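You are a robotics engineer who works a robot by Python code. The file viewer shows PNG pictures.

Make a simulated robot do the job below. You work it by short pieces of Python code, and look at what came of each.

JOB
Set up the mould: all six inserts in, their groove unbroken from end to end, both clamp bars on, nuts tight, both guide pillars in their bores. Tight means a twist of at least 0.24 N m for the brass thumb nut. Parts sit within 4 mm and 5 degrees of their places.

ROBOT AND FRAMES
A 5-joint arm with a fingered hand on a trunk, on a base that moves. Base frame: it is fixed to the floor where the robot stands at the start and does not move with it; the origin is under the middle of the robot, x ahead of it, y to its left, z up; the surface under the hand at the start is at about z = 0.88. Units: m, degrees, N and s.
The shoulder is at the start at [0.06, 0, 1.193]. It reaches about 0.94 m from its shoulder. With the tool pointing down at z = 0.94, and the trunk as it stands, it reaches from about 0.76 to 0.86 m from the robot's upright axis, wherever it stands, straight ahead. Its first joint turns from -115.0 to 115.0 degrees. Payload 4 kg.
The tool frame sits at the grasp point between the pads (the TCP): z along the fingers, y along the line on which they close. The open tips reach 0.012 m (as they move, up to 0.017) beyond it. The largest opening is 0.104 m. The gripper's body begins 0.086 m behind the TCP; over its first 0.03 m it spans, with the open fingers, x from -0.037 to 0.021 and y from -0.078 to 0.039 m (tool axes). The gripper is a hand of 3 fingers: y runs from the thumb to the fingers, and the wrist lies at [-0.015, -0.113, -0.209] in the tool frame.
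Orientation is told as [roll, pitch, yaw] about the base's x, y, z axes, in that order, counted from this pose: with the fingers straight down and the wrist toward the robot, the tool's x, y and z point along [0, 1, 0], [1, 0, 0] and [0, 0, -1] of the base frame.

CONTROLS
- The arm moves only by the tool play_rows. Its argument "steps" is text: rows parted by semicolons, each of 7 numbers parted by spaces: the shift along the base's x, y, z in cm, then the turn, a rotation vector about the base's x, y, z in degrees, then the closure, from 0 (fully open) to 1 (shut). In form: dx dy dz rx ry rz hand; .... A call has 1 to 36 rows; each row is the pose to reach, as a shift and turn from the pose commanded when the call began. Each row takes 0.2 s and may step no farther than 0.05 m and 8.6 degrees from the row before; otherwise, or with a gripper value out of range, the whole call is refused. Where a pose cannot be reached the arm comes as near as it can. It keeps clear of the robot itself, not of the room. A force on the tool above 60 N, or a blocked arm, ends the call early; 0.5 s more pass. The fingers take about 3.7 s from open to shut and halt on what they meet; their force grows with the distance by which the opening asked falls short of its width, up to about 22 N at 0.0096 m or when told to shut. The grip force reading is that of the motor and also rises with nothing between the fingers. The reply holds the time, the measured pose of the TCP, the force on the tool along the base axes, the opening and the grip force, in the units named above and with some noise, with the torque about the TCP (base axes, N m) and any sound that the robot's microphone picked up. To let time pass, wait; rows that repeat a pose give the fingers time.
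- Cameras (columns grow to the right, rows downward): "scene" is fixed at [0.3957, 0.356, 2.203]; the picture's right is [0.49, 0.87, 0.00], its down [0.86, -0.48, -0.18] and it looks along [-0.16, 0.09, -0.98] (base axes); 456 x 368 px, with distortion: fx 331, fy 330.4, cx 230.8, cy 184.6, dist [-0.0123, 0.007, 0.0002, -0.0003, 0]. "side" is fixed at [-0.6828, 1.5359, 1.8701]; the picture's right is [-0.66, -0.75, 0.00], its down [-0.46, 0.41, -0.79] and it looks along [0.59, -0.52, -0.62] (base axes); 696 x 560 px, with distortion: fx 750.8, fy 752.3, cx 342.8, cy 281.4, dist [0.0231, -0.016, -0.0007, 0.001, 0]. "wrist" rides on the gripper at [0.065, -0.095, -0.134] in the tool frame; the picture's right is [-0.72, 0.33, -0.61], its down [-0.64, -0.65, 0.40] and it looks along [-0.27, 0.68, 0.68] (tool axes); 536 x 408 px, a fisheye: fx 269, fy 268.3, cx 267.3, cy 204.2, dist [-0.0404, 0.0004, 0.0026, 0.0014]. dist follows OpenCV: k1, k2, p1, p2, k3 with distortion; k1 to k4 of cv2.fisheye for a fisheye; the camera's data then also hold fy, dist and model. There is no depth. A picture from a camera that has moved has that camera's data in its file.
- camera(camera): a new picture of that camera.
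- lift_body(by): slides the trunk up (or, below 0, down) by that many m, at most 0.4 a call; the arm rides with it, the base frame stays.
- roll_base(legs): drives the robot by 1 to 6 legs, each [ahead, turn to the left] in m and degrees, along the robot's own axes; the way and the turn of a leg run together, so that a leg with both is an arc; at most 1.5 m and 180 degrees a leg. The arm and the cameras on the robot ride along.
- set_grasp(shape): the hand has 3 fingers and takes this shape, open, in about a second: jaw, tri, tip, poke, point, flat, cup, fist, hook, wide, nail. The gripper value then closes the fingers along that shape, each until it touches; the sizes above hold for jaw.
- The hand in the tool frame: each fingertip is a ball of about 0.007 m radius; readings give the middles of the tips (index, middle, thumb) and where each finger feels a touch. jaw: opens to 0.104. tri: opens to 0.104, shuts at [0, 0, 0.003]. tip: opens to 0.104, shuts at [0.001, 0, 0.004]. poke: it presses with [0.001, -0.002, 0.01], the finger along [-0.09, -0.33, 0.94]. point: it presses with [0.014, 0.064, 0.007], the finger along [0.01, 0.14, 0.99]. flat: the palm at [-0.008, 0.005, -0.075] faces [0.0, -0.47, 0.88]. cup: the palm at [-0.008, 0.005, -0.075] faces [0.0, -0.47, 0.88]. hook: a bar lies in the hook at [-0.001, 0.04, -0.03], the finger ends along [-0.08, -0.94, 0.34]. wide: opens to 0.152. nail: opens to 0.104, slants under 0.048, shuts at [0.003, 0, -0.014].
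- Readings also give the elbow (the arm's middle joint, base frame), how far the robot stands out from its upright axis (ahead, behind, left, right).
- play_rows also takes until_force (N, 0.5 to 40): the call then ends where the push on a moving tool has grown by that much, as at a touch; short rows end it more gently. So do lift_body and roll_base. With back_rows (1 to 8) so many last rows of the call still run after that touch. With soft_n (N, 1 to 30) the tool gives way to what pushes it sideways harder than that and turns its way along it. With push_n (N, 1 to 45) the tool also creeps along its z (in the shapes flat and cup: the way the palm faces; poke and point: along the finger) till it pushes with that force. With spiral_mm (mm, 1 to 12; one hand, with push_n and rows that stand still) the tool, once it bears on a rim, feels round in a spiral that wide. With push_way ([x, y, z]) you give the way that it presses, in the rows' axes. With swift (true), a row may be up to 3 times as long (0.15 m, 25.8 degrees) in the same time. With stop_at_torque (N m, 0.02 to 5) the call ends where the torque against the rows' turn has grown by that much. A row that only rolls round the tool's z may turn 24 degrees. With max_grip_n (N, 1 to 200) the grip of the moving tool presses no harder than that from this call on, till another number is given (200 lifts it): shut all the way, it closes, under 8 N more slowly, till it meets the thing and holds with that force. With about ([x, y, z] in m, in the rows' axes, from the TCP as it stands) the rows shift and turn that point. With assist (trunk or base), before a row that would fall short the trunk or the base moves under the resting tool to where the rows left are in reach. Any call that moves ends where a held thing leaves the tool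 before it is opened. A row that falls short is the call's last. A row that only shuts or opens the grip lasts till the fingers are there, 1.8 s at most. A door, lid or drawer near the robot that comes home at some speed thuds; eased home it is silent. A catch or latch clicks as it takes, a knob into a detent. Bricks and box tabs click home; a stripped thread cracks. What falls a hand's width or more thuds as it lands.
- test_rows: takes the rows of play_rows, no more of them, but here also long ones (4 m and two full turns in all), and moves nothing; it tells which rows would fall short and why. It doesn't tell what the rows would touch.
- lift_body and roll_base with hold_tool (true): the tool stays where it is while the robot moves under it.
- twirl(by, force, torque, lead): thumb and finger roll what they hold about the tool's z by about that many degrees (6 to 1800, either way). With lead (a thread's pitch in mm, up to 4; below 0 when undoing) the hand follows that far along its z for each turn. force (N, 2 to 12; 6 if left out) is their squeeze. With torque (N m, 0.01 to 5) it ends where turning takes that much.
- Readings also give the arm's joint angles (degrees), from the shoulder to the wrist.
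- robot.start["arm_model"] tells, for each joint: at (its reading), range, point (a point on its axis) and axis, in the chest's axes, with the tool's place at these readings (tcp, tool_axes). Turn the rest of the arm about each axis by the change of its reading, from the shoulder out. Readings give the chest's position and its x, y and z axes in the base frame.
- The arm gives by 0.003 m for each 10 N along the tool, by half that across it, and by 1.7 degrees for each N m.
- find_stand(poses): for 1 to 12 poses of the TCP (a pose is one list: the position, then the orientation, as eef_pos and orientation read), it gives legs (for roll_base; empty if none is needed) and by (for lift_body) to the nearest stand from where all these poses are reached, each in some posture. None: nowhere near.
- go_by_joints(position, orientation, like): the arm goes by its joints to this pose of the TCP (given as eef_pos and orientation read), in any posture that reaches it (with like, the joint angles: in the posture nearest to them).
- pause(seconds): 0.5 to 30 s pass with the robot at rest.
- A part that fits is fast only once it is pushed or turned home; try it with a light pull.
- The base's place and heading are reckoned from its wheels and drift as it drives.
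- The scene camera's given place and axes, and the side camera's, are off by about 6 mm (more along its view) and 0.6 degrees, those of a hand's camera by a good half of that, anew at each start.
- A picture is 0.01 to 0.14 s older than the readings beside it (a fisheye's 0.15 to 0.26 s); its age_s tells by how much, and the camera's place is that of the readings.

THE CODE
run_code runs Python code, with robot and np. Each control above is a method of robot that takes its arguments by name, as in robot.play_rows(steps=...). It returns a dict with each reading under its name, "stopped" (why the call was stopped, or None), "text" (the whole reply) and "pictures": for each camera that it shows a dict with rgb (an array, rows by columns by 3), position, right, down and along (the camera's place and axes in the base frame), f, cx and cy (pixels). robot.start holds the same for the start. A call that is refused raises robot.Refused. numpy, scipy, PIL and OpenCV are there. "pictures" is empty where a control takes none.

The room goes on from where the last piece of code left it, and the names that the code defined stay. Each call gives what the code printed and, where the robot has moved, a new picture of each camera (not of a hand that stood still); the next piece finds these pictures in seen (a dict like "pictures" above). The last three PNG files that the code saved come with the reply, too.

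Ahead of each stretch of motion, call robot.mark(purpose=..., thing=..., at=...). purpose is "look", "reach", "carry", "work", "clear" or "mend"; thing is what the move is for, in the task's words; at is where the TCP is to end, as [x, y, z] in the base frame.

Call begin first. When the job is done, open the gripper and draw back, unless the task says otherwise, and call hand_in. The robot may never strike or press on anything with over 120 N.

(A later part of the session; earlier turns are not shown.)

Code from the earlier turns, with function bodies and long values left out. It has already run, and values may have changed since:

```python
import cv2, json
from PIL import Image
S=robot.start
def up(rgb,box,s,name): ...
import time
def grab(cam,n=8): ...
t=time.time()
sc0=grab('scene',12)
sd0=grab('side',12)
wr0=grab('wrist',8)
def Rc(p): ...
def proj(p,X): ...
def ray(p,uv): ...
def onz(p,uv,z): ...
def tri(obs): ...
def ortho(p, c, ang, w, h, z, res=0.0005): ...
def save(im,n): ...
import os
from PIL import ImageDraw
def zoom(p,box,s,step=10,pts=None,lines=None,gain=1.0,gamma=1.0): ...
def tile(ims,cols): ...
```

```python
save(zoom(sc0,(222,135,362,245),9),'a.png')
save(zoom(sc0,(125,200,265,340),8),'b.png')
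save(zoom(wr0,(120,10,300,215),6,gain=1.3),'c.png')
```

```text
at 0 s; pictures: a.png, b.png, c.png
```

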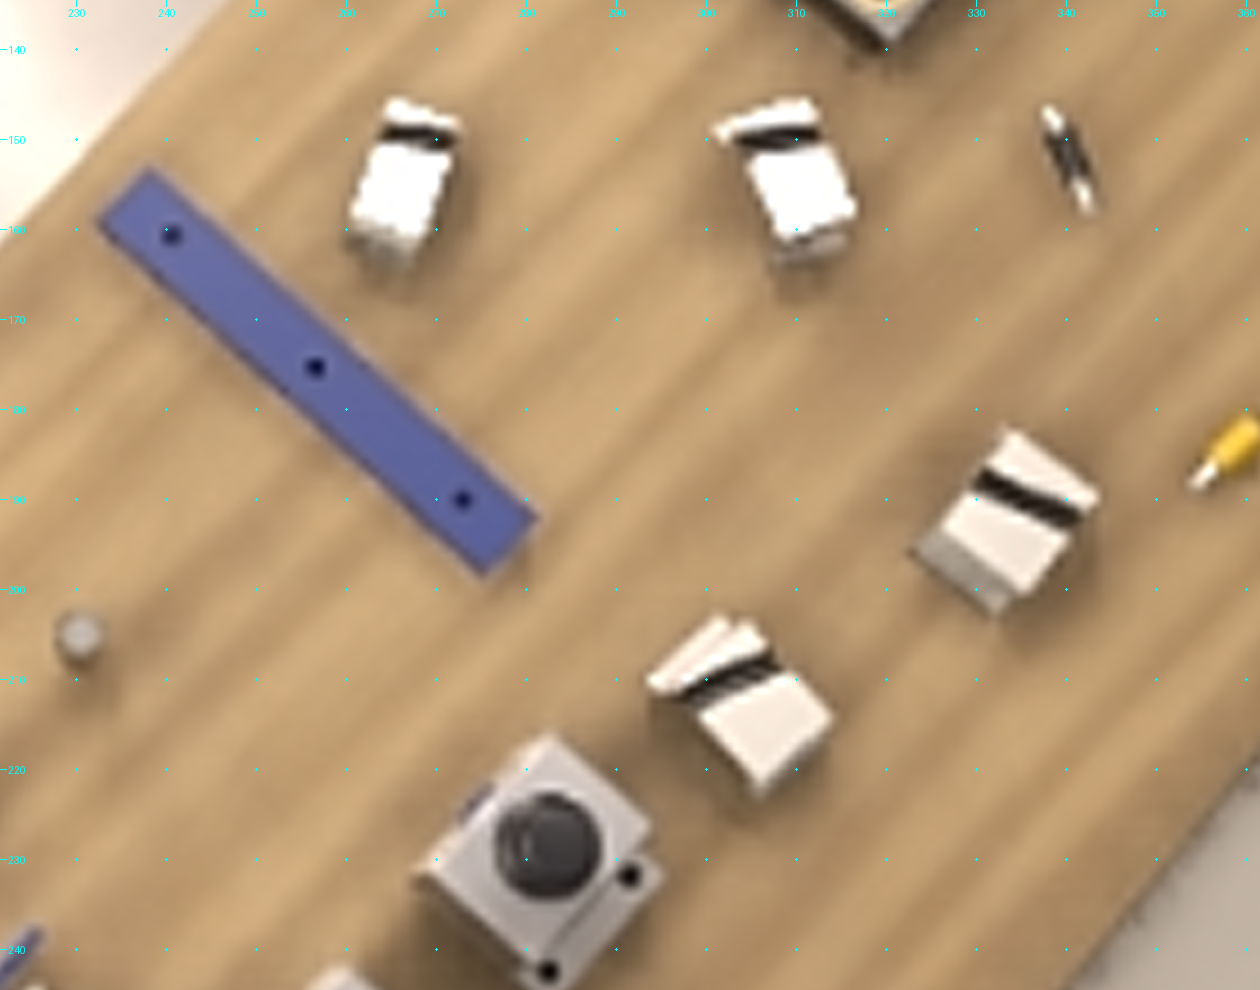

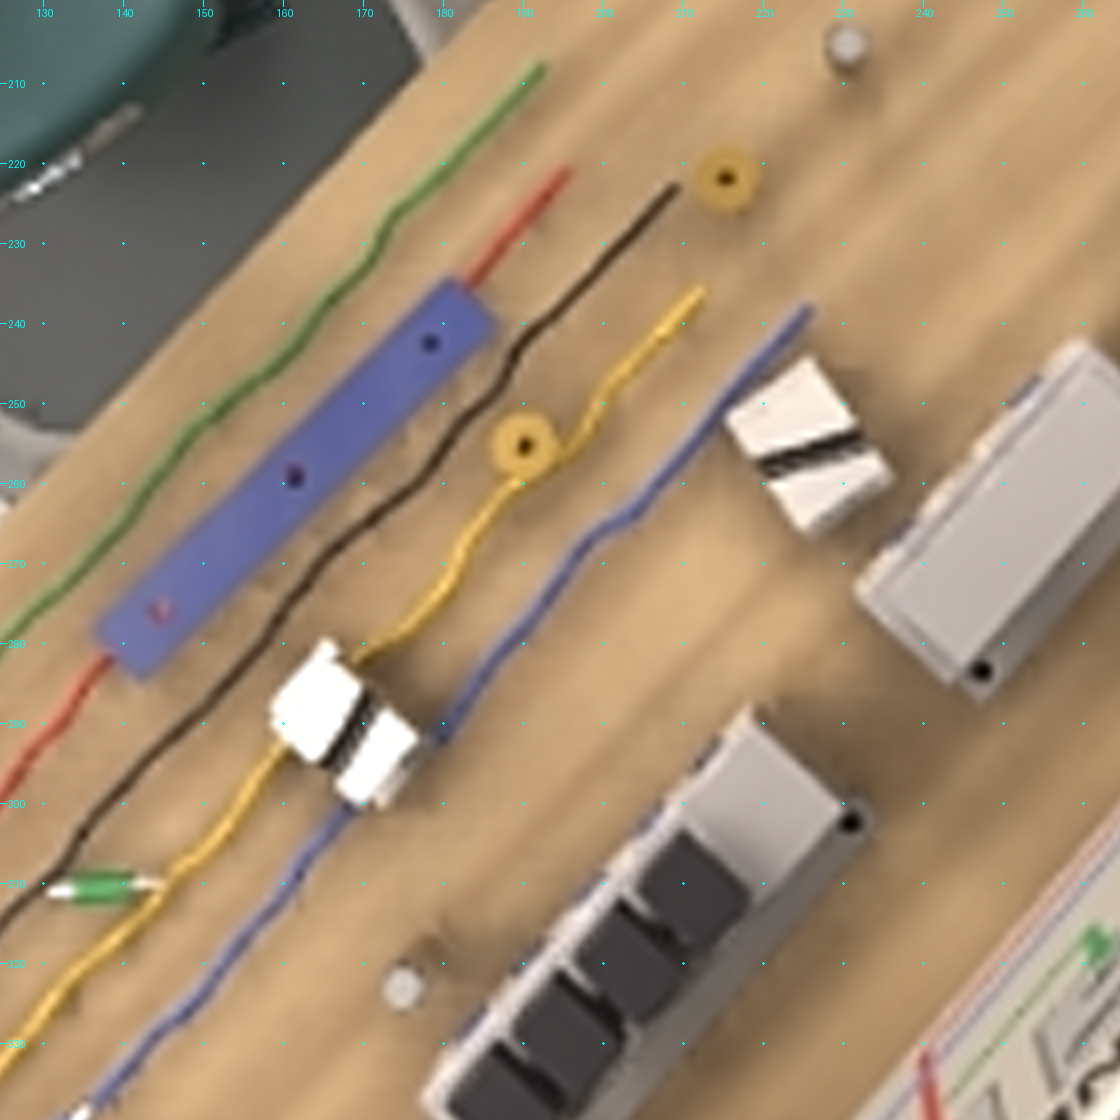

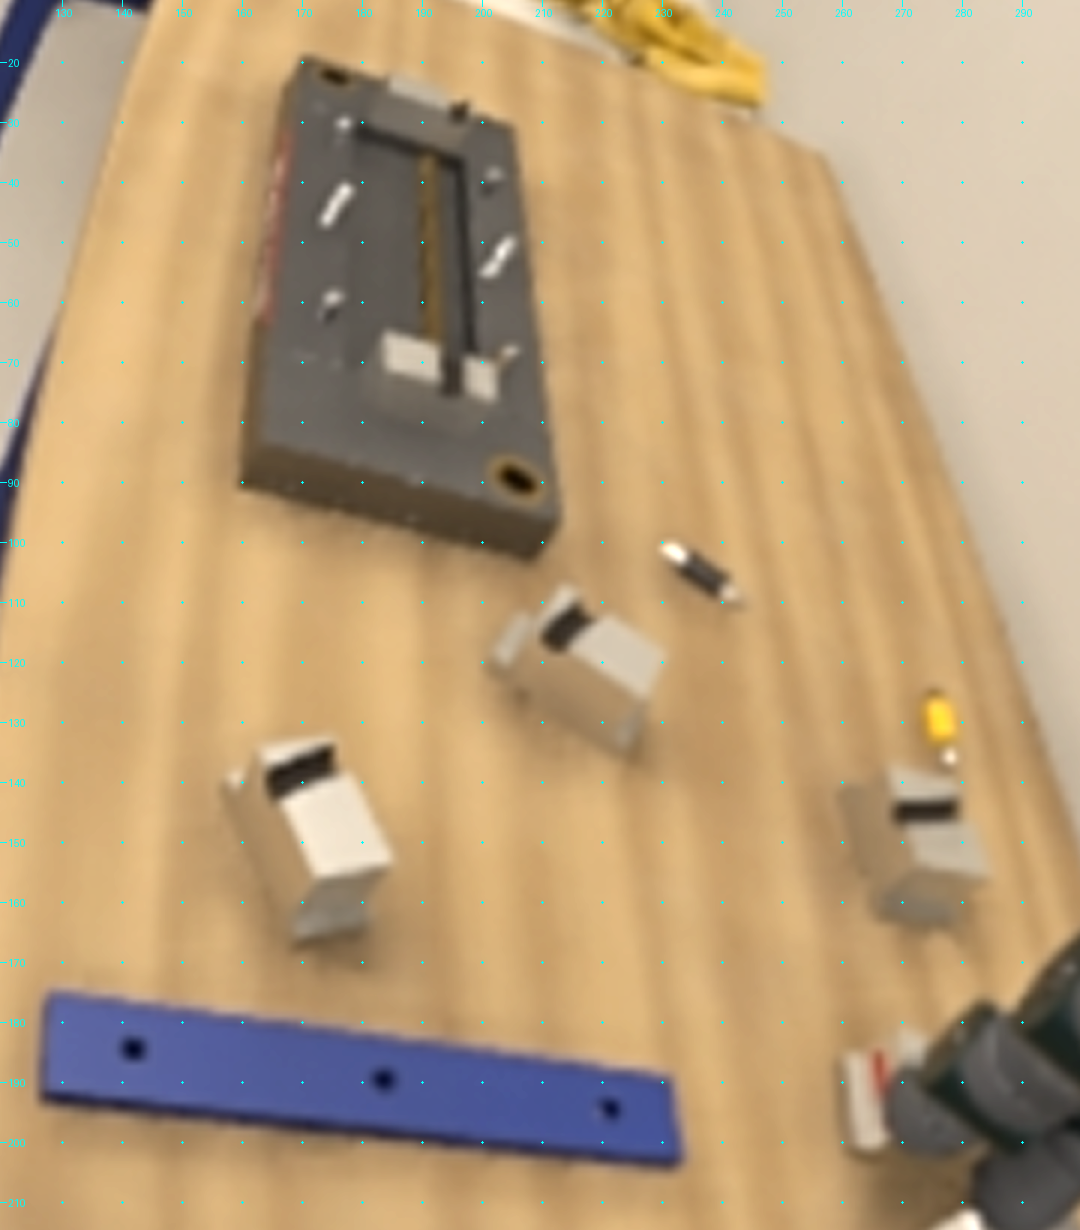

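```python
save(zoom(wr0,(130,200,330,408),6,gain=1.3),'a.png')
```

```text
at 0 s; pictures: a.png
```

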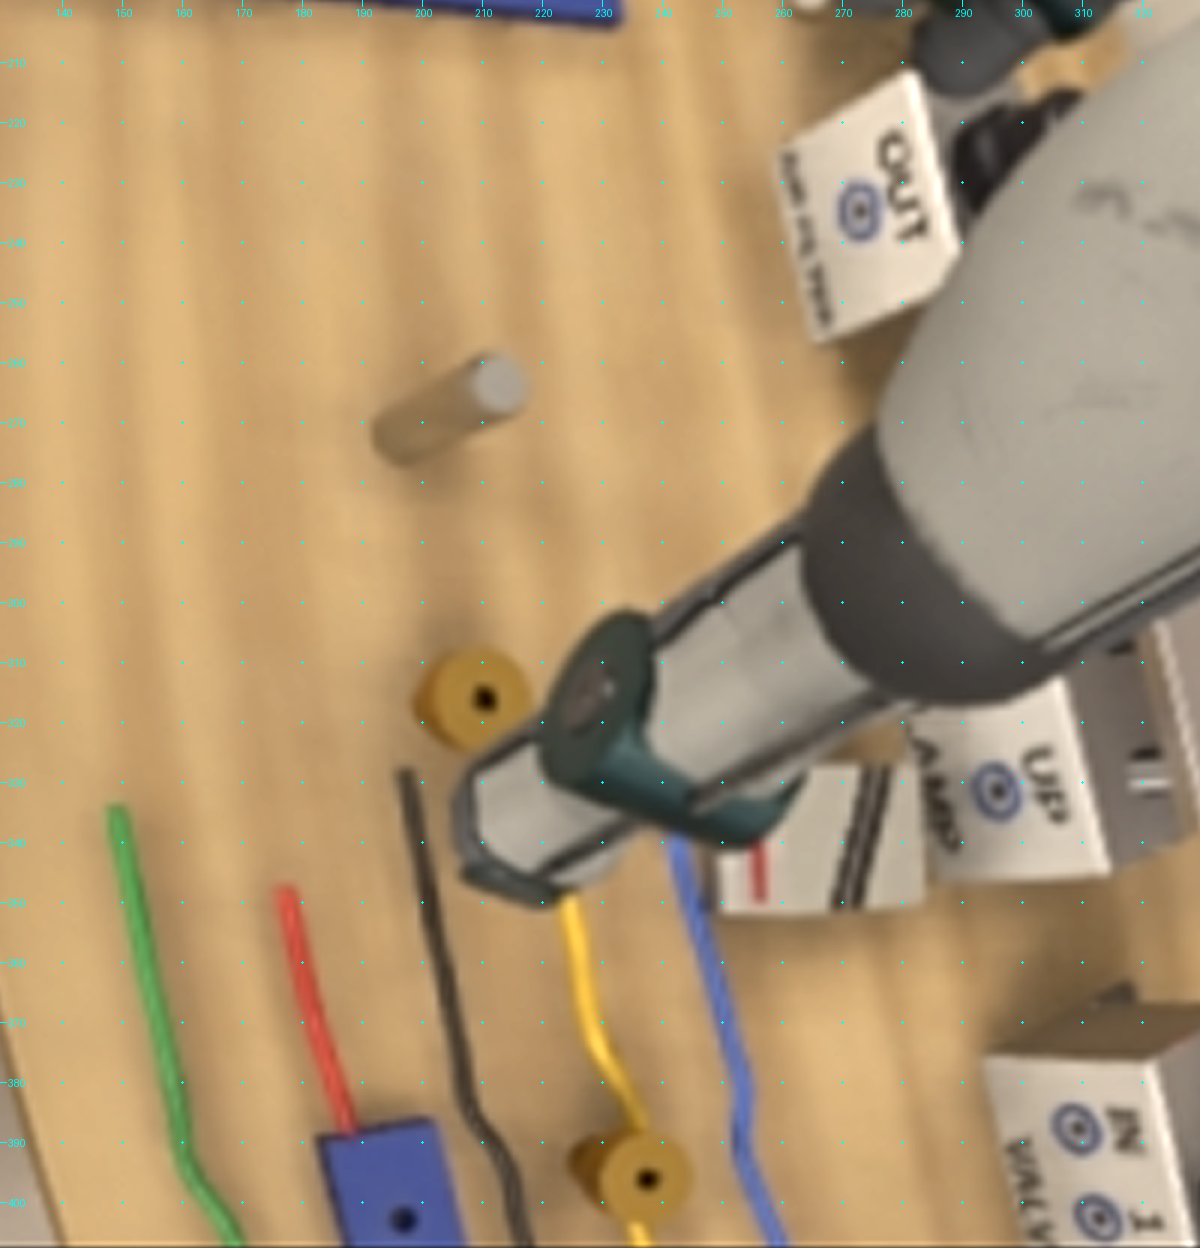

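```python
from scipy.optimize import least_squares
from scipy.spatial.transform import Rotation as Rot
def Z(x0,y0,s): return lambda X,Y:np.array([x0+(X+.5)/s-.5,y0+(Y+.5)/s-.5])
s1=Z(135,410,8);s2=Z(205,320,8);s3=Z(330,200,9);s4=Z(215,220,10);s5=Z(380,110,8)
c1=Z(285,48,11);c2=Z(222,135,9);c3=Z(125,200,8);w1=Z(120,10,6);w2=Z(130,200,6)
OB={
'M_LB':dict(sd=s1(73,558),sc=c1(1018,304),w0=w1(513,126)),
'M_LF':dict(sd=s1(695,885),sc=c1(720,72),w0=w1(302,56)),
'M_RB':dict(sd=s2(612,113),sc=c1(395,1012),w0=w1(560,518)),
'M_RF':dict(sd=s2(1152,328),sc=c1(88,756),w0=w1(262,441)),
'M_RFb':dict(sd=s2(1152,418),w0=w1(240,486)),
'boreL':dict(sd=s1(657,749),sc=c1(732,141),w0=w1(334,75)),
'boreR':dict(sd=s2(643,195),sc=c1(384,929),w0=w1(516,479)),
'pinFL':dict(sd=s1(897,387),sc=c1(618,272),w0=w1(344,123)),
'pinBL':dict(sd=s1(511,203),sc=c1(808,433),w0=w1(494,175)),
'pinFR':dict(sd=s2(815,532),sc=c1(330,594),w0=w1(333,298)),
'pinBR':dict(sd=s2(453,381),sc=c1(521,757),w0=w1(510,351)),
'b1a':dict(sd=s3(911,818),sc=c2(172,235),w0=w1(133,1048)),
'b1b':dict(sd=s3(567,698),sc=c2(315,367),w0=w1(384,1079)),
'b1c':dict(sd=s3(241,583),sc=c2(462,500),w0=w1(610,1108)),
'b2a':dict(sd=s5(839,691),sc=c3(430,343),w0=w2(403,1219)),
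'b2b':dict(sd=s5(953,567),sc=c3(295,476)),
'b2c':dict(sd=s5(1061,448),sc=c3(161,609)),
'p1':dict(sd=s3(854,130),sc=c2(80,635),w0=w2(499,384)),
'p2':dict(sd=s5(541,103),sc=c3(402,988)),
'n1':dict(sd=s3(988,110),sc=c3(726,177),w0=w2(485,698)),
'n2':dict(sd=s5(640,567),sc=c3(525,445),w0=w2(647,1180)),
'green':dict(sd=s5(838,962),sc=c3(543,66),w0=w2(117,808)),
'red':dict(sd=s5(732,872),sc=c3(568,172),w0=w2(286,889)),
'black':dict(sd=s3(1073,180),sc=c3(676,187),w0=w2(405,772)),
'blue':dict(sd=s3(765,88),sc=c3(809,310)),
'screw':dict(sd=s4(961,79),sc=c2(629,875)),
'fcor':dict(sd=s3(45,92),sc=c2(548,733),w0=w2(915,70)),
'vcor':dict(sd=s5(203,277),sc=c3(750,708),w0=w2(1150,1062)),
'OUT':dict(sd=s3(131,157),w0=w2(859,210)),
'UP':dict(sd=s5(54,534),w0=w2(996,791)),
'IN':dict(sd=s5(239,352),w0=w2(1076,1128)),
'one':dict(sd=s5(293,301),w0=w2(1097,1217)),
}
def adj(p,x):
    q=dict(p);R=Rot.from_rotvec(x[3:6]).as_matrix()
    q['position']=p['position']+x[:3]
    U,_,Vt=np.linalg.svd(Rc(p));M=U@Vt
    for k,m in zip(('right','down','along'),M): q[k]=R@m
    return q
C0=dict(sc=sc0,sd=sd0,w0=wr0);names=list(OB);cn=list(C0)
X0=np.array([tri([(C0[c],uv) for c,uv in OB[n].items()])[0] for n in names])
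groups=[['M_LB','M_LF','M_RB','M_RF','boreL','boreR'],['b1a','b1b','b1c','b2a','b2b','b2c'],['p1','p2'],['n1','n2'],['pinFL','pinBL','pinFR','pinBR']]
def res(x):
    C={c:adj(C0[c],x[6*i:6*i+6]) for i,c in enumerate(cn)};X=dict(zip(names,x[18:].reshape(-1,3)));r=[]
    for n in names:
        for c,uv in OB[n].items(): r+=list((proj(C[c],X[n])-uv)/0.3)
    for i,c in enumerate(cn):
        k=.6 if c=='w0' else 1
        r+=list(x[6*i:6*i+3]/(.005*k))+list(x[6*i+3:6*i+6]/np.radians(.45*k))
    for g in groups:
        z=np.array([X[n][2] for n in g]);r+=list((z-z.mean())/.0002)
    return np.array(r)
o=least_squares(res,np.r_[np.zeros(18),X0.ravel()],loss='soft_l1',x_scale=.01)
print(np.sqrt(np.mean(o.fun**2)))
for i,c in enumerate(cn): print(c,o.x[6*i:6*i+3]*1000,np.degrees(o.x[6*i+3:6*i+6]))
CX={c:o.x[6*i:6*i+6] for i,c in enumerate(cn)}
SC,SD,W0=[adj(C0[c],CX[c]) for c in cn]
LM=dict(zip(names,o.x[18:].reshape(-1,3)))
for n in names: print(n,LM[n],[np.round(proj(dict(sc=SC,sd=SD,w0=W0)[c],LM[n])-uv,1).tolist() for c,uv in OB[n].items()])
```

```text
0.513166846553373
sc [-0.7792  4.6118  8.1277] [0.5761 0.0465 0.3531]
sd [ 0.868  -1.0625 -4.4624] [-0.2674 -0.1686 -0.1663]
w0 [-0.0307 -0.8821 -0.3367] [ 0.1534  0.1166 -0.091 ]
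M_LB [0.0722 1.2748 0.9071] [[0.0, 0.0], [-0.1, 0.1], [0.2, -0.2]]
M_LF [-0.0688  1.2265  0.9071] [[-0.1, -0.1], [-0.2, 0.0], [-0.2, -0.6]]
M_RB [0.1972 0.907  0.9071] [[-0.0, 0.2], [-0.2, -0.7], [0.3, 0.4]]
M_RF [0.0572 0.8591 0.907 ] [[0.1, -0.2], [0.3, -0.0], [0.0, -0.2]]
M_RFb [0.0572 0.8595 0.8784] [[-0.1, -0.1], [-0.3, 0.0]]
boreL [-0.04    1.2151  0.9071] [[0.1, 0.1], [0.1, 0.2], [0.0, 0.4]]
boreR [0.1697 0.9192 0.9071] [[-0.0, 0.1], [-0.2, -0.0], [0.1, 0.0]]
pinFL [-0.0098  1.1365  0.9199] [[0.0, 0.1], [0.1, 0.3], [-0.0, 0.2]]
pinBL [0.0808 1.1671 0.9198] [[0.1, -0.1], [0.4, -0.3], [0.0, -0.0]]
pinFR [0.0484 0.9664 0.9199] [[0.0, 0.1], [-0.3, 0.1], [0.2, -0.1]]
pinBR [0.1387 0.997  0.9199] [[0.0, -0.0], [0.1, -0.3], [0.1, 0.1]]
b1a [0.1144 0.5759 0.8874] [[-0.1, 0.0], [-0.1, 0.1], [-0.1, -0.0]]
b1b [0.2001 0.6031 0.8874] [[0.0, -0.0], [0.1, 0.0], [0.0, -0.0]]
b1c [0.2856 0.63   0.8874] [[0.0, -0.0], [-0.0, 0.1], [-0.0, -0.1]]
b2a [0.2844 0.1982 0.8874] [[0.0, -0.0], [-0.0, -0.1], [0.0, -0.0]]
b2b [0.3095 0.1116 0.8874] [[0.1, -0.1], [0.1, -0.0]]
b2c [0.3342 0.0256 0.8874] [[-0.0, 0.2], [-0.1, 0.1]]
p1 [0.2613 0.4457 0.9506] [[-0.1, 0.0], [0.0, -0.2], [-0.0, 0.1]]
p2 [0.5378 0.0629 0.9506] [[0.1, -0.1], [0.1, -0.0]]
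n1 [0.2865 0.3643 0.9102] [[-0.1, -0.0], [0.0, 0.2], [-0.1, 0.0]]
n2 [0.3515 0.218  0.9102] [[0.1, -0.1], [-0.1, 0.0], [0.0, -0.1]]
green [0.1901 0.3116 0.8841] [[-0.1, -0.1], [0.2, -0.1], [-0.1, 0.1]]
red [0.2423 0.2979 0.884 ] [[-0.1, -0.0], [0.1, -0.3], [-0.0, 0.2]]
black [0.2754 0.3403 0.8836] [[-0.2, -0.1], [-0.1, -0.1], [-0.1, 0.1]]
blue [0.361  0.3685 0.8836] [[-0.1, -0.0], [-0.1, -0.0]]
screw [0.4664 0.6098 0.885 ] [[0.0, 0.0], [0.0, 0.0]]
fcor [0.3956 0.5966 0.9622] [[-0.0, -0.2], [0.2, 0.1], [-0.3, 0.0]]
vcor [0.5086 0.2569 0.9633] [[0.2, -0.1], [-0.1, 0.8], [-0.1, -0.5]]
OUT [0.4048 0.5594 0.9222] [[0.0, 0.0], [0.1, -0.0]]
UP [0.4742 0.3558 0.9219] [[-0.0, -0.0], [-0.0, 0.0]]
IN [0.5179 0.228  0.922 ] [[0.1, 0.1], [0.1, -0.0]]
one [0.5294 0.1907 0.9231] [[0.1, 0.1], [0.1, -0.0]]
at 0 s; pictures: none, as the robot has not moved
```

```python
Mc=np.mean([LM[k] for k in('pinFL','pinBL','pinFR','pinBR','boreL','boreR')],0)
d=(LM['pinFL']+LM['pinBL']-LM['pinFR']-LM['pinBR'])+(LM['M_LB']+LM['M_LF']-LM['M_RB']-LM['M_RF'])
Ma=np.degrees(np.arctan2(d[1],d[0]))-90
ZT=0.8795
def Rz(a): return Rot.from_euler('z',a,degrees=True).as_matrix()
Mo=np.array([Mc[0],Mc[1],ZT]);RM=Rz(Ma)
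toM=lambda X:(np.asarray(X)-Mo)@RM
frM=lambda X:np.asarray(X)@RM.T+Mo
print(Mo,Ma)
for n in names: print(n,np.round(toM(LM[n])*1000,1))
def T2(*obs):
    X,r=tri(obs);return np.round(toM(X)*1000,1),[q.tolist() for q in r]
print('blockL')
for a,b in[((607,537),(776,176)),((443,457),(858,239)),((535,350),(812,289)),((697,430),(730,226))]: print(T2((SD,s1(*a)),(SC,c1(*b))))
print('blockR')
for a,b in[((818,356),(321,677)),((717,315),(376,722)),((790,239),(327,777)),((888,279),(270,731)),((665,294),(405,746)),((610,270),(434,774)),((679,196),(386,829)),((735,219),(355,801))]: print(T2((SD,s2(*a)),(SC,c1(*b))))
mz=lambda p,uv,z:np.round(toM(onz(p,uv,ZT+z))*1000,1)
print('pocket',mz(SD,s2(588,345),.0276),mz(SD,s2(853,456),.0276),mz(SD,s1(748,532),.0276),mz(SD,s1(623,615),.0276),mz(SD,s1(710,515),.0276))
print('bar1',[mz(SD,s3(*q),.008) for q in[(175,511),(98,588),(993,908),(1060,822)]])
print('bar2',[mz(SD,s5(*q),.008) for q in[(748,722),(853,752),(1143,428),(1043,402)]])
g=lambda im,k=1.5:np.clip(im*k,0,255).astype(np.uint8)
save(tile([g(ortho(SD,Mo,Ma-90,.42,.17,ZT+.0276,.0003)),g(ortho(SD,Mo,Ma-90,.42,.17,ZT+.054,.0003))],1),'a.png')
IN0=dict(A=(0.140,0.675,126),B=(0.23,0.83,-10),C=(0.41,0.825,115),D=(0.425,0.685,188),E=(0.418,0.335,183),F=(0.425,0.08,197))
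save(tile([g(ortho(SD,v[:2],v[2]+90,.11,.11,ZT+.036,.0003)) for v in IN0.values()],3),'b.png')
save(tile([ortho(SC,v[:2],v[2]+90,.11,.11,ZT+.036,.0003) for v in IN0.values()],3),'c.png')
```

```text
[0.0646 1.0669 0.8795] 18.84303179605763
M_LB [ 74.3 194.3  27.6]
M_LF [-74.7 194.2  27.6]
M_RB [  73.8 -194.2   27.6]
M_RF [ -74.2 -194.2   27.5]
M_RFb [ -74.  -193.9   -1.1]
boreL [-51.2 174.   27.6]
boreR [  51.8 -173.7   27.6]
pinFL [-48.   90.   40.4]
pinBL [47.7 89.6 40.3]
pinFR [-47.8 -89.9  40.4]
pinBR [ 47.5 -90.1  40.4]
b1a [-111.5 -480.8    7.9]
b1b [ -21.6 -482.7    7.9]
b1c [  68.  -484.8    7.9]
b2a [ -72.6 -893.1    7.9]
b2b [ -76.8 -983.2    7.9]
b2c [  -81.2 -1072.6     7.9]
p1 [ -14.5 -651.4   71.1]
p2 [  123.5 -1103.     71.1]
n1 [ -17.  -736.6   30.7]
n2 [  -2.7 -896.    30.7]
green [-125.2 -755.3    4.6]
red [ -80.3 -785.2    4.5]
black [ -35.2 -755.7    4.1]
blue [  54.9 -756.6    4.1]
screw [ 232.6 -562.4    5.5]
fcor [ 161.4 -552.    82.7]
vcor [ 158.6 -909.9   83.8]
OUT [ 158.  -590.1   42.7]
UP [ 157.9 -805.2   42.4]
IN [ 158.  -940.3   42.5]
one [ 156.9 -979.3   43.6]
blockL
(array([-27.6, 154.6,  54.1]), [[-0.2, -0.0], [-0.1, -0.0]])
(array([ 11.9, 155. ,  53.8]), [[-0.4, -0.1], [-0.2, -0.0]])
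(array([ 11.9, 126. ,  54.4]), [[-0.2, -0.0], [-0.1, -0.0]])
(array([-27.6, 125.9,  54.2]), [[-0.0, -0.0], [-0.0, -0.0]])
blockR
(array([ -27.4, -124.6,   54.7]), [[-0.1, -0.0], [-0.1, -0.0]])
(array([  -0.8, -124.6,   54.6]), [[-0.2, -0.0], [-0.1, -0.0]])
(array([  -1.1, -153.9,   54.2]), [[-0.5, -0.1], [-0.2, -0.0]])
(array([ -27.9, -153.8,   54.2]), [[-0.1, -0.0], [-0.0, -0.0]])
(array([  13.1, -124.7,   54.5]), [[-0.2, -0.0], [-0.1, -0.0]])
(array([  28.3, -125.7,   54. ]), [[-0.1, -0.0], [-0.1, -0.0]])
(array([  28.5, -154.4,   53.5]), [[-0.2, -0.0], [-0.1, -0.0]])
(array([  13. , -153.9,   53.9]), [[-0.2, -0.0], [-0.1, -0.0]])
pocket [  35.3 -125.3   27.6] [ -35.9 -124.7   27.6] [-36.1 125.   27.6] [-26.8 152.6  27.6] [-27.2 125.4  27.6]
bar1 [array([  96.4, -502.8,    8. ]), array([  97.2, -465.7,    8. ]), array([-141.6, -459.7,    8. ]), array([-142.5, -496.5,    8. ])]
bar2 [array([ -54.8, -861.7,    8. ]), array([ -89.3, -861.1,    8. ]), array([ -100.1, -1100. ,     8. ]), array([  -65.1, -1100.8,     8. ])]
at 0 s; pictures: a.png, b.png, c.png
```

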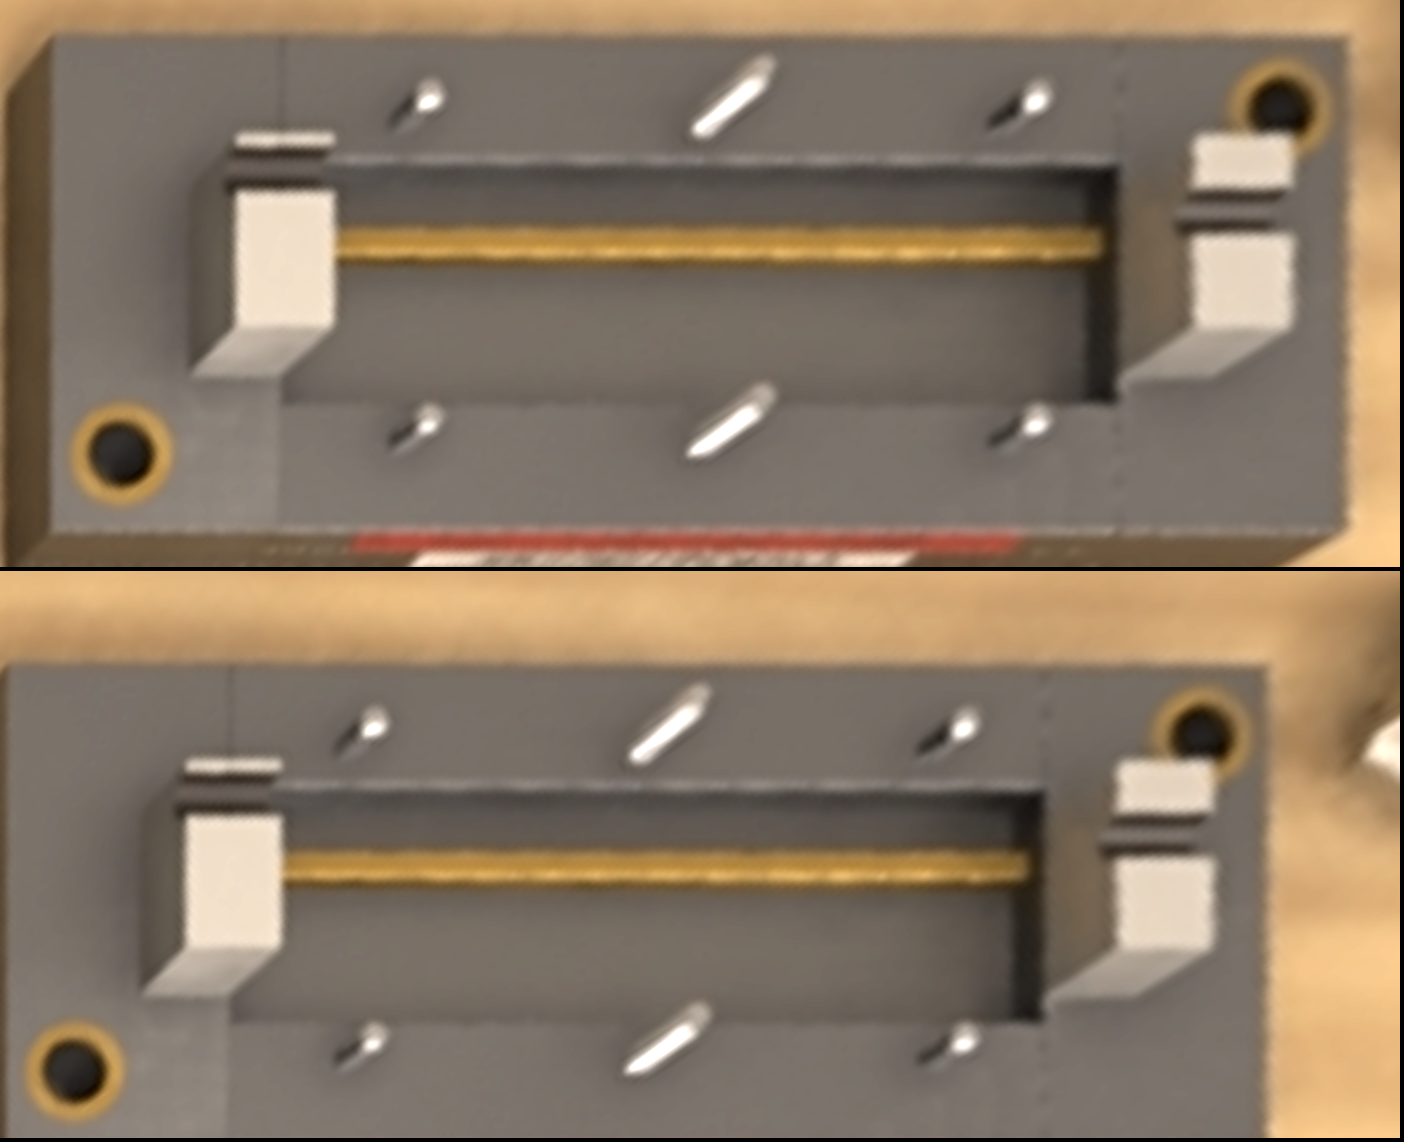

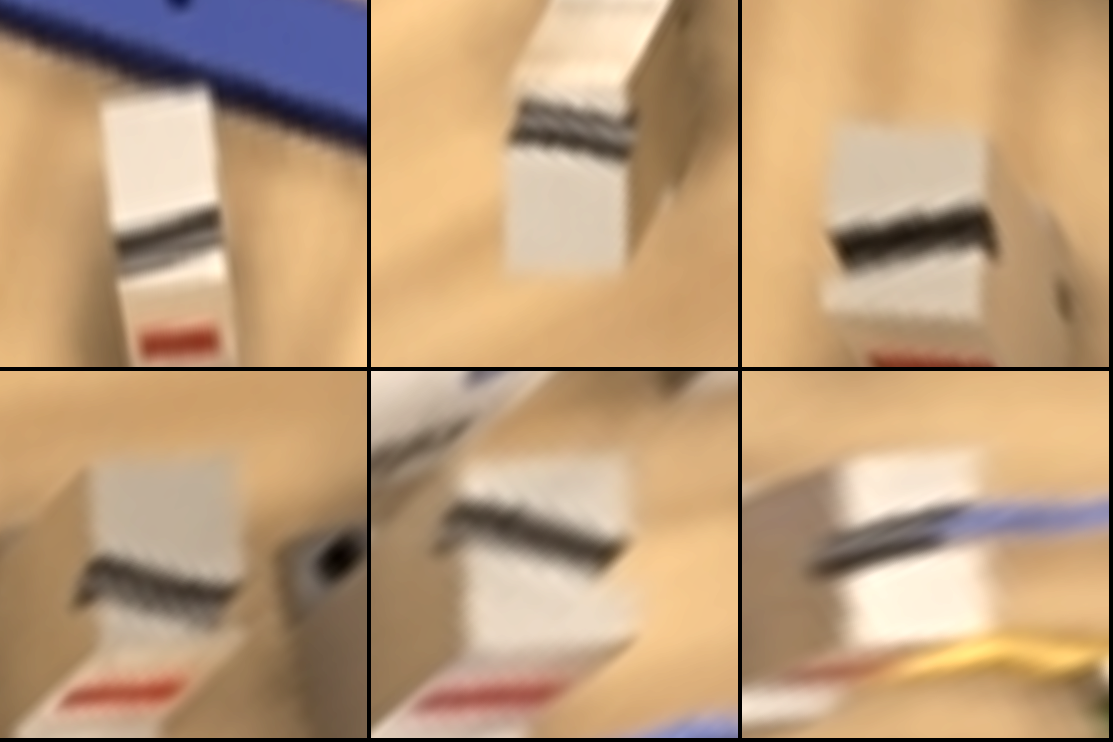

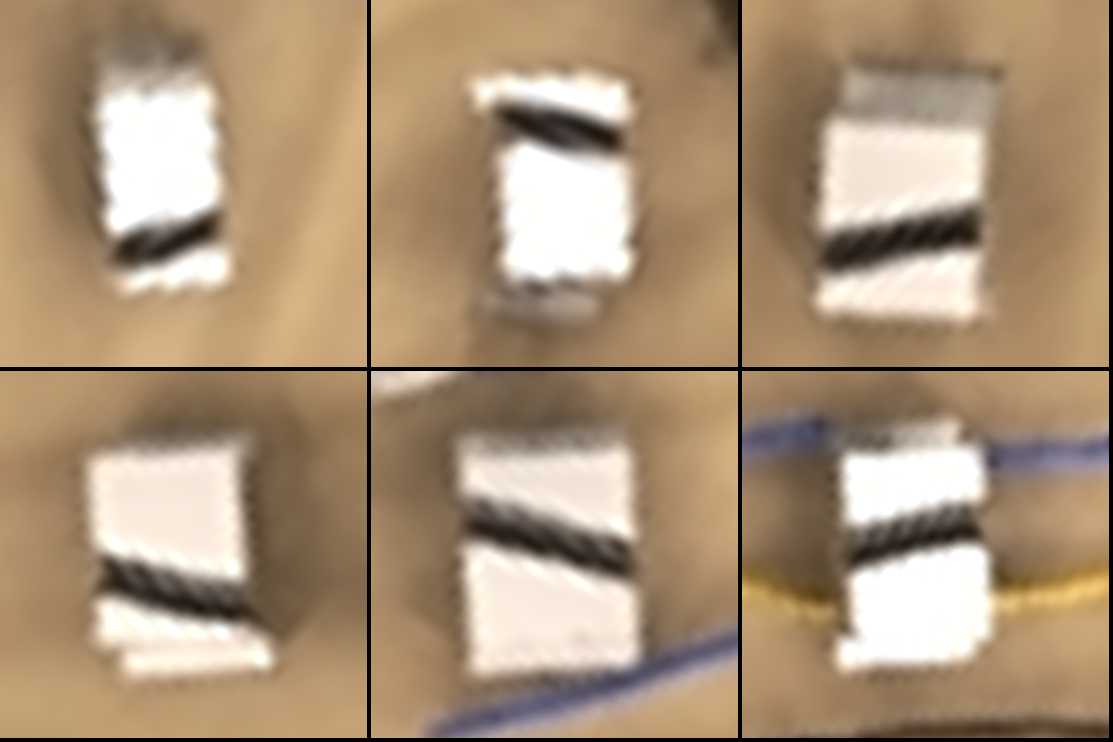

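```python
save(zoom(sd0,(450,0,696,290),4,step=20,gain=1.8),'a.png')
save(zoom(sd0,(450,260,696,540),4,step=20,gain=1.8),'b.png')
save(zoom(sc0,(0,0,260,290),4,step=20,gain=1.2),'c.png')
```

```text
at 0 s; pictures: a.png, b.png, c.png
```

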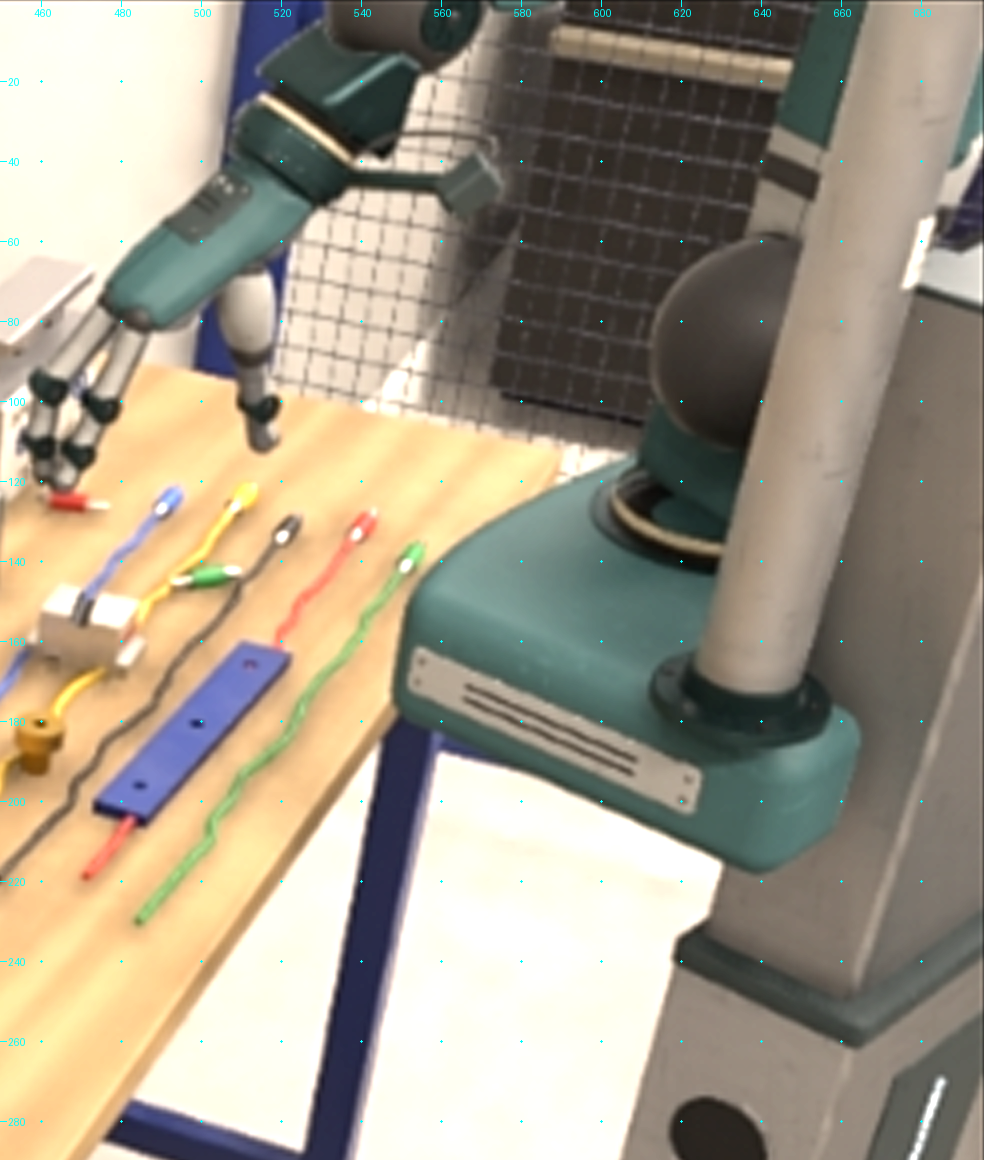

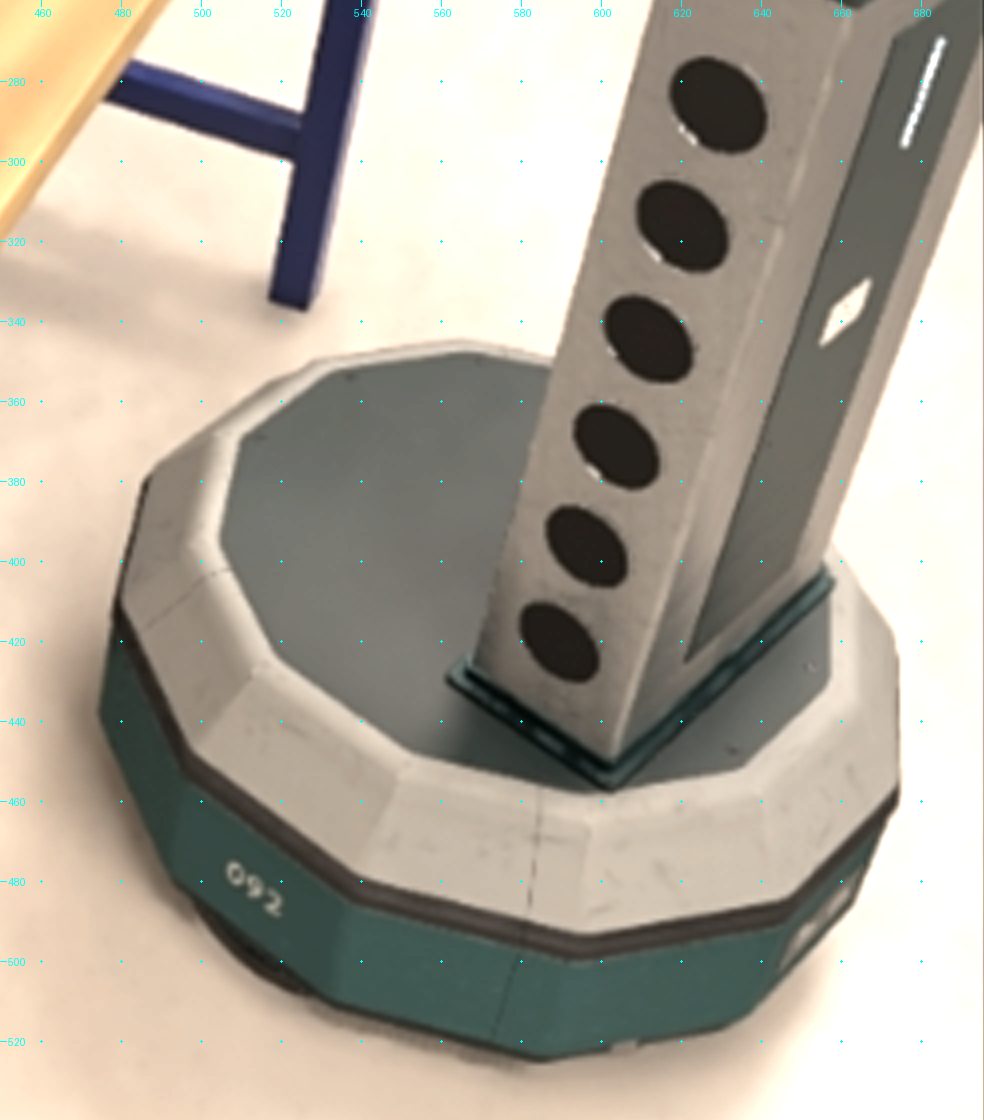

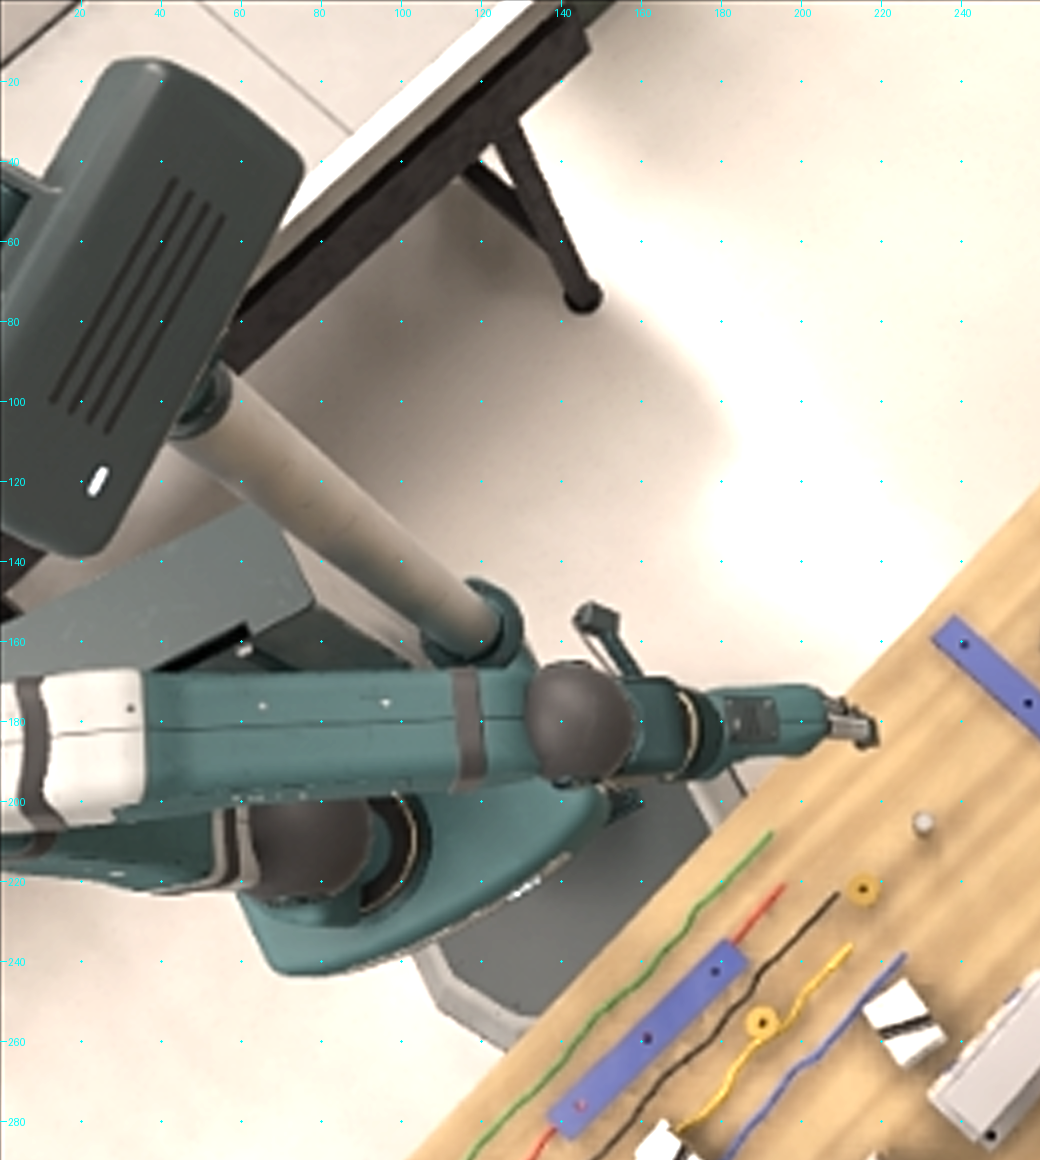

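```python
s6=Z(450,0,4);s7=Z(450,260,4);c4=Z(0,0,4)
def pr(n,X): print(n,np.round(X,3),'M',np.round(toM(X),3))
pr('post base',tri([(SD,s6(748,680)),(SC,c4(472,627))])[0])
pr('col top FL',tri([(SD,s6(900,290)),(SC,c4(312,602))])[0])
for z in(.2,.24,.28):
    print(z,[np.round(onz(SD,s7(*q),z),3) for q in[(447,680),(608,790),(833,585),(220,540),(462,353),(830,680)]])
for z in(1.2,1.25,1.3):
    print(z,[np.round(onz(SC,c4(*q),z),3) for q in[(312,602),(262,502)]])
def ony(p,uv,y):
    d=ray(p,uv);return p['position']+d*(y-p['position'][1])/d[1]
for y in(.09,.1,.11): print(y,[np.round(ony(SD,s6(*q),y),3) for q in[(674,945),(858,1030)]])
for y in(.2,.21,.22): print('chest',y,[np.round(ony(SD,s6(*q),y),3) for q in[(400,715),(760,872),(412,600)]])
pr('black foot',onz(SC,c4(583,297),0.02))
for z in(.7,.8,.9):
    for q in[(590,45),(245,372),(545,0),(275,232)]: pr(f'other {z}',onz(SC,c4(*q),z))
pr('leg R',onz(SD,s7(307,310),0))
pr('leg L',onz(W0,[95,110],0))
pr('leg L2',onz(W0,[111,128],0))
for q in[(45,352),(364,9),(200,182)]: pr('edge',onz(SC,q,ZT))
for q in[(283,559),(497,243)]: pr('edge',onz(SD,q,ZT))
for q in[(0,410),(230,223)]: pr('backedge',onz(SD,q,ZT))
pr('panel top',tri([(SD,[306,17]),(SC,[317,275])])[0]);pr('panel bot',tri([(SD,[309,146]),(SC,[293,268])])[0])
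pr('robot',[0,0,0])
am=S['arm_model']
for i in(0,1,3,5,6): print(i,am['point'][i],am['axis'][i])
TA=np.array(am['tool_axes']).T
print('a in tool',TA.T@am['axis'][6],'wrist in tool',TA.T@(np.array(am['point'][5])-am['tcp']))
```

```text
post base [-0.064  0.175  1.098] M [-0.41  -0.802  0.218]
col top FL [-0.058  0.114  1.287] M [-0.424 -0.862  0.408]
0.2 [array([-0.017,  0.094,  0.2  ]), array([-0.15 ,  0.094,  0.2  ]), array([-0.152, -0.197,  0.2  ]), array([0.178, 0.107, 0.2  ]), array([ 0.179, -0.204,  0.2  ]), array([-0.199, -0.112,  0.2  ])]
0.24 [array([-0.033,  0.129,  0.24 ]), array([-0.162,  0.129,  0.24 ]), array([-0.165, -0.156,  0.24 ]), array([0.158, 0.141, 0.24 ]), array([ 0.159, -0.162,  0.24 ]), array([-0.211, -0.072,  0.24 ])]
0.28 [array([-0.049,  0.163,  0.28 ]), array([-0.175,  0.163,  0.28 ]), array([-0.178, -0.114,  0.28 ]), array([0.137, 0.176, 0.28 ]), array([ 0.138, -0.12 ,  0.28 ]), array([-0.222, -0.033,  0.28 ])]
1.2 [array([-0.1  ,  0.091,  1.2  ]), array([-0.196,  0.091,  1.2  ])]
1.25 [array([-0.076,  0.105,  1.25 ]), array([-0.167,  0.104,  1.25 ])]
1.3 [array([-0.051,  0.118,  1.3  ]), array([-0.138,  0.117,  1.3  ])]
0.09 [array([-0.026,  0.09 ,  0.876]), array([-0.142,  0.09 ,  0.878])]
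0.1 [array([-0.031,  0.1  ,  0.883]), array([-0.146,  0.1  ,  0.885])]
0.11 [array([-0.036,  0.11 ,  0.89 ]), array([-0.149,  0.11 ,  0.892])]
chest 0.2 [array([0.113, 0.2  , 1.011]), array([-0.11 ,  0.2  ,  1.015]), array([0.12 , 0.2  , 1.081])]
chest 0.21 [array([0.107, 0.21 , 1.018]), array([-0.115,  0.21 ,  1.021]), array([0.114, 0.21 , 1.087])]
chest 0.22 [array([0.101, 0.22 , 1.024]), array([-0.119,  0.22 ,  1.027]), array([0.108, 0.22 , 1.092])]
black foot [-0.964  0.437  0.02 ] M [-1.177 -0.264 -0.859]
other 0.7 [-0.856  0.579  0.7  ] M [-1.029 -0.164 -0.179]
other 0.7 [-0.653  0.007  0.7  ] M [-1.022 -0.771 -0.179]
other 0.7 [-0.944  0.557  0.7  ] M [-1.119 -0.156 -0.179]
other 0.7 [-0.809  0.116  0.7  ] M [-1.134 -0.618 -0.179]
other 0.8 [-0.774  0.564  0.8  ] M [-0.956 -0.205 -0.079]
other 0.8 [-0.584  0.031  0.8  ] M [-0.948 -0.771 -0.079]
other 0.8 [-0.856  0.544  0.8  ] M [-1.04  -0.197 -0.079]
other 0.8 [-0.729  0.132  0.8  ] M [-1.053 -0.628 -0.079]
other 0.9 [-0.691  0.55   0.9  ] M [-0.882 -0.245  0.02 ]
other 0.9 [-0.514  0.054  0.9  ] M [-0.875 -0.772  0.02 ]
other 0.9 [-0.767  0.531  0.9  ] M [-0.96  -0.238  0.02 ]
other 0.9 [-0.649  0.148  0.9  ] M [-0.972 -0.639  0.02 ]
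leg R [ 0.412 -0.355  0.   ] M [-0.13  -1.458 -0.879]
leg L [-0.333  1.488  0.   ] M [-0.241  0.527 -0.879]
leg L2 [-0.164  1.406  0.   ] M [-0.107  0.395 -0.879]
edge [ 0.4   -0.424  0.88 ] M [-0.164 -1.52   0.   ]
edge [-0.239  1.428  0.88 ] M [-0.171  0.44   0.   ]
edge [0.11  0.388 0.88 ] M [-0.176 -0.658  0.   ]
edge [-0.165  1.188  0.879] M [-0.178  0.189 -0.   ]
edge [0.14  0.326 0.88 ] M [-0.168 -0.725  0.   ]
backedge [0.392 1.379 0.88 ] M [0.411 0.19  0.   ]
backedge [0.615 0.736 0.88 ] M [ 0.414 -0.491  0.   ]
panel top [0.569 0.525 1.33 ] M [ 0.302 -0.675  0.451]
panel bot [0.569 0.524 1.027] M [ 0.302 -0.677  0.147]
robot [0 0 0] M [-0.406 -0.989 -0.879]
0 [0.06, -0.0001, -0.0999] [0.0, 0.0001, -1.0]
1 [0.06, -0.0001, 0.0001] [-0.9365, 0.3508, 0.0001]
3 [0.0368, -0.0621, 0.335] [-0.9365, 0.3508, 0.0001]
5 [0.1552, 0.2538, 0.2195] [-0.9365, 0.3508, 0.0001]
6 [0.1699, 0.2932, 0.1636] [0.2111, 0.5636, -0.7986]
a in tool [-0.      0.6018  0.7987] wrist in tool [-0.0152 -0.1134 -0.2092]
at 0 s; pictures: none, as the robot has not moved
```

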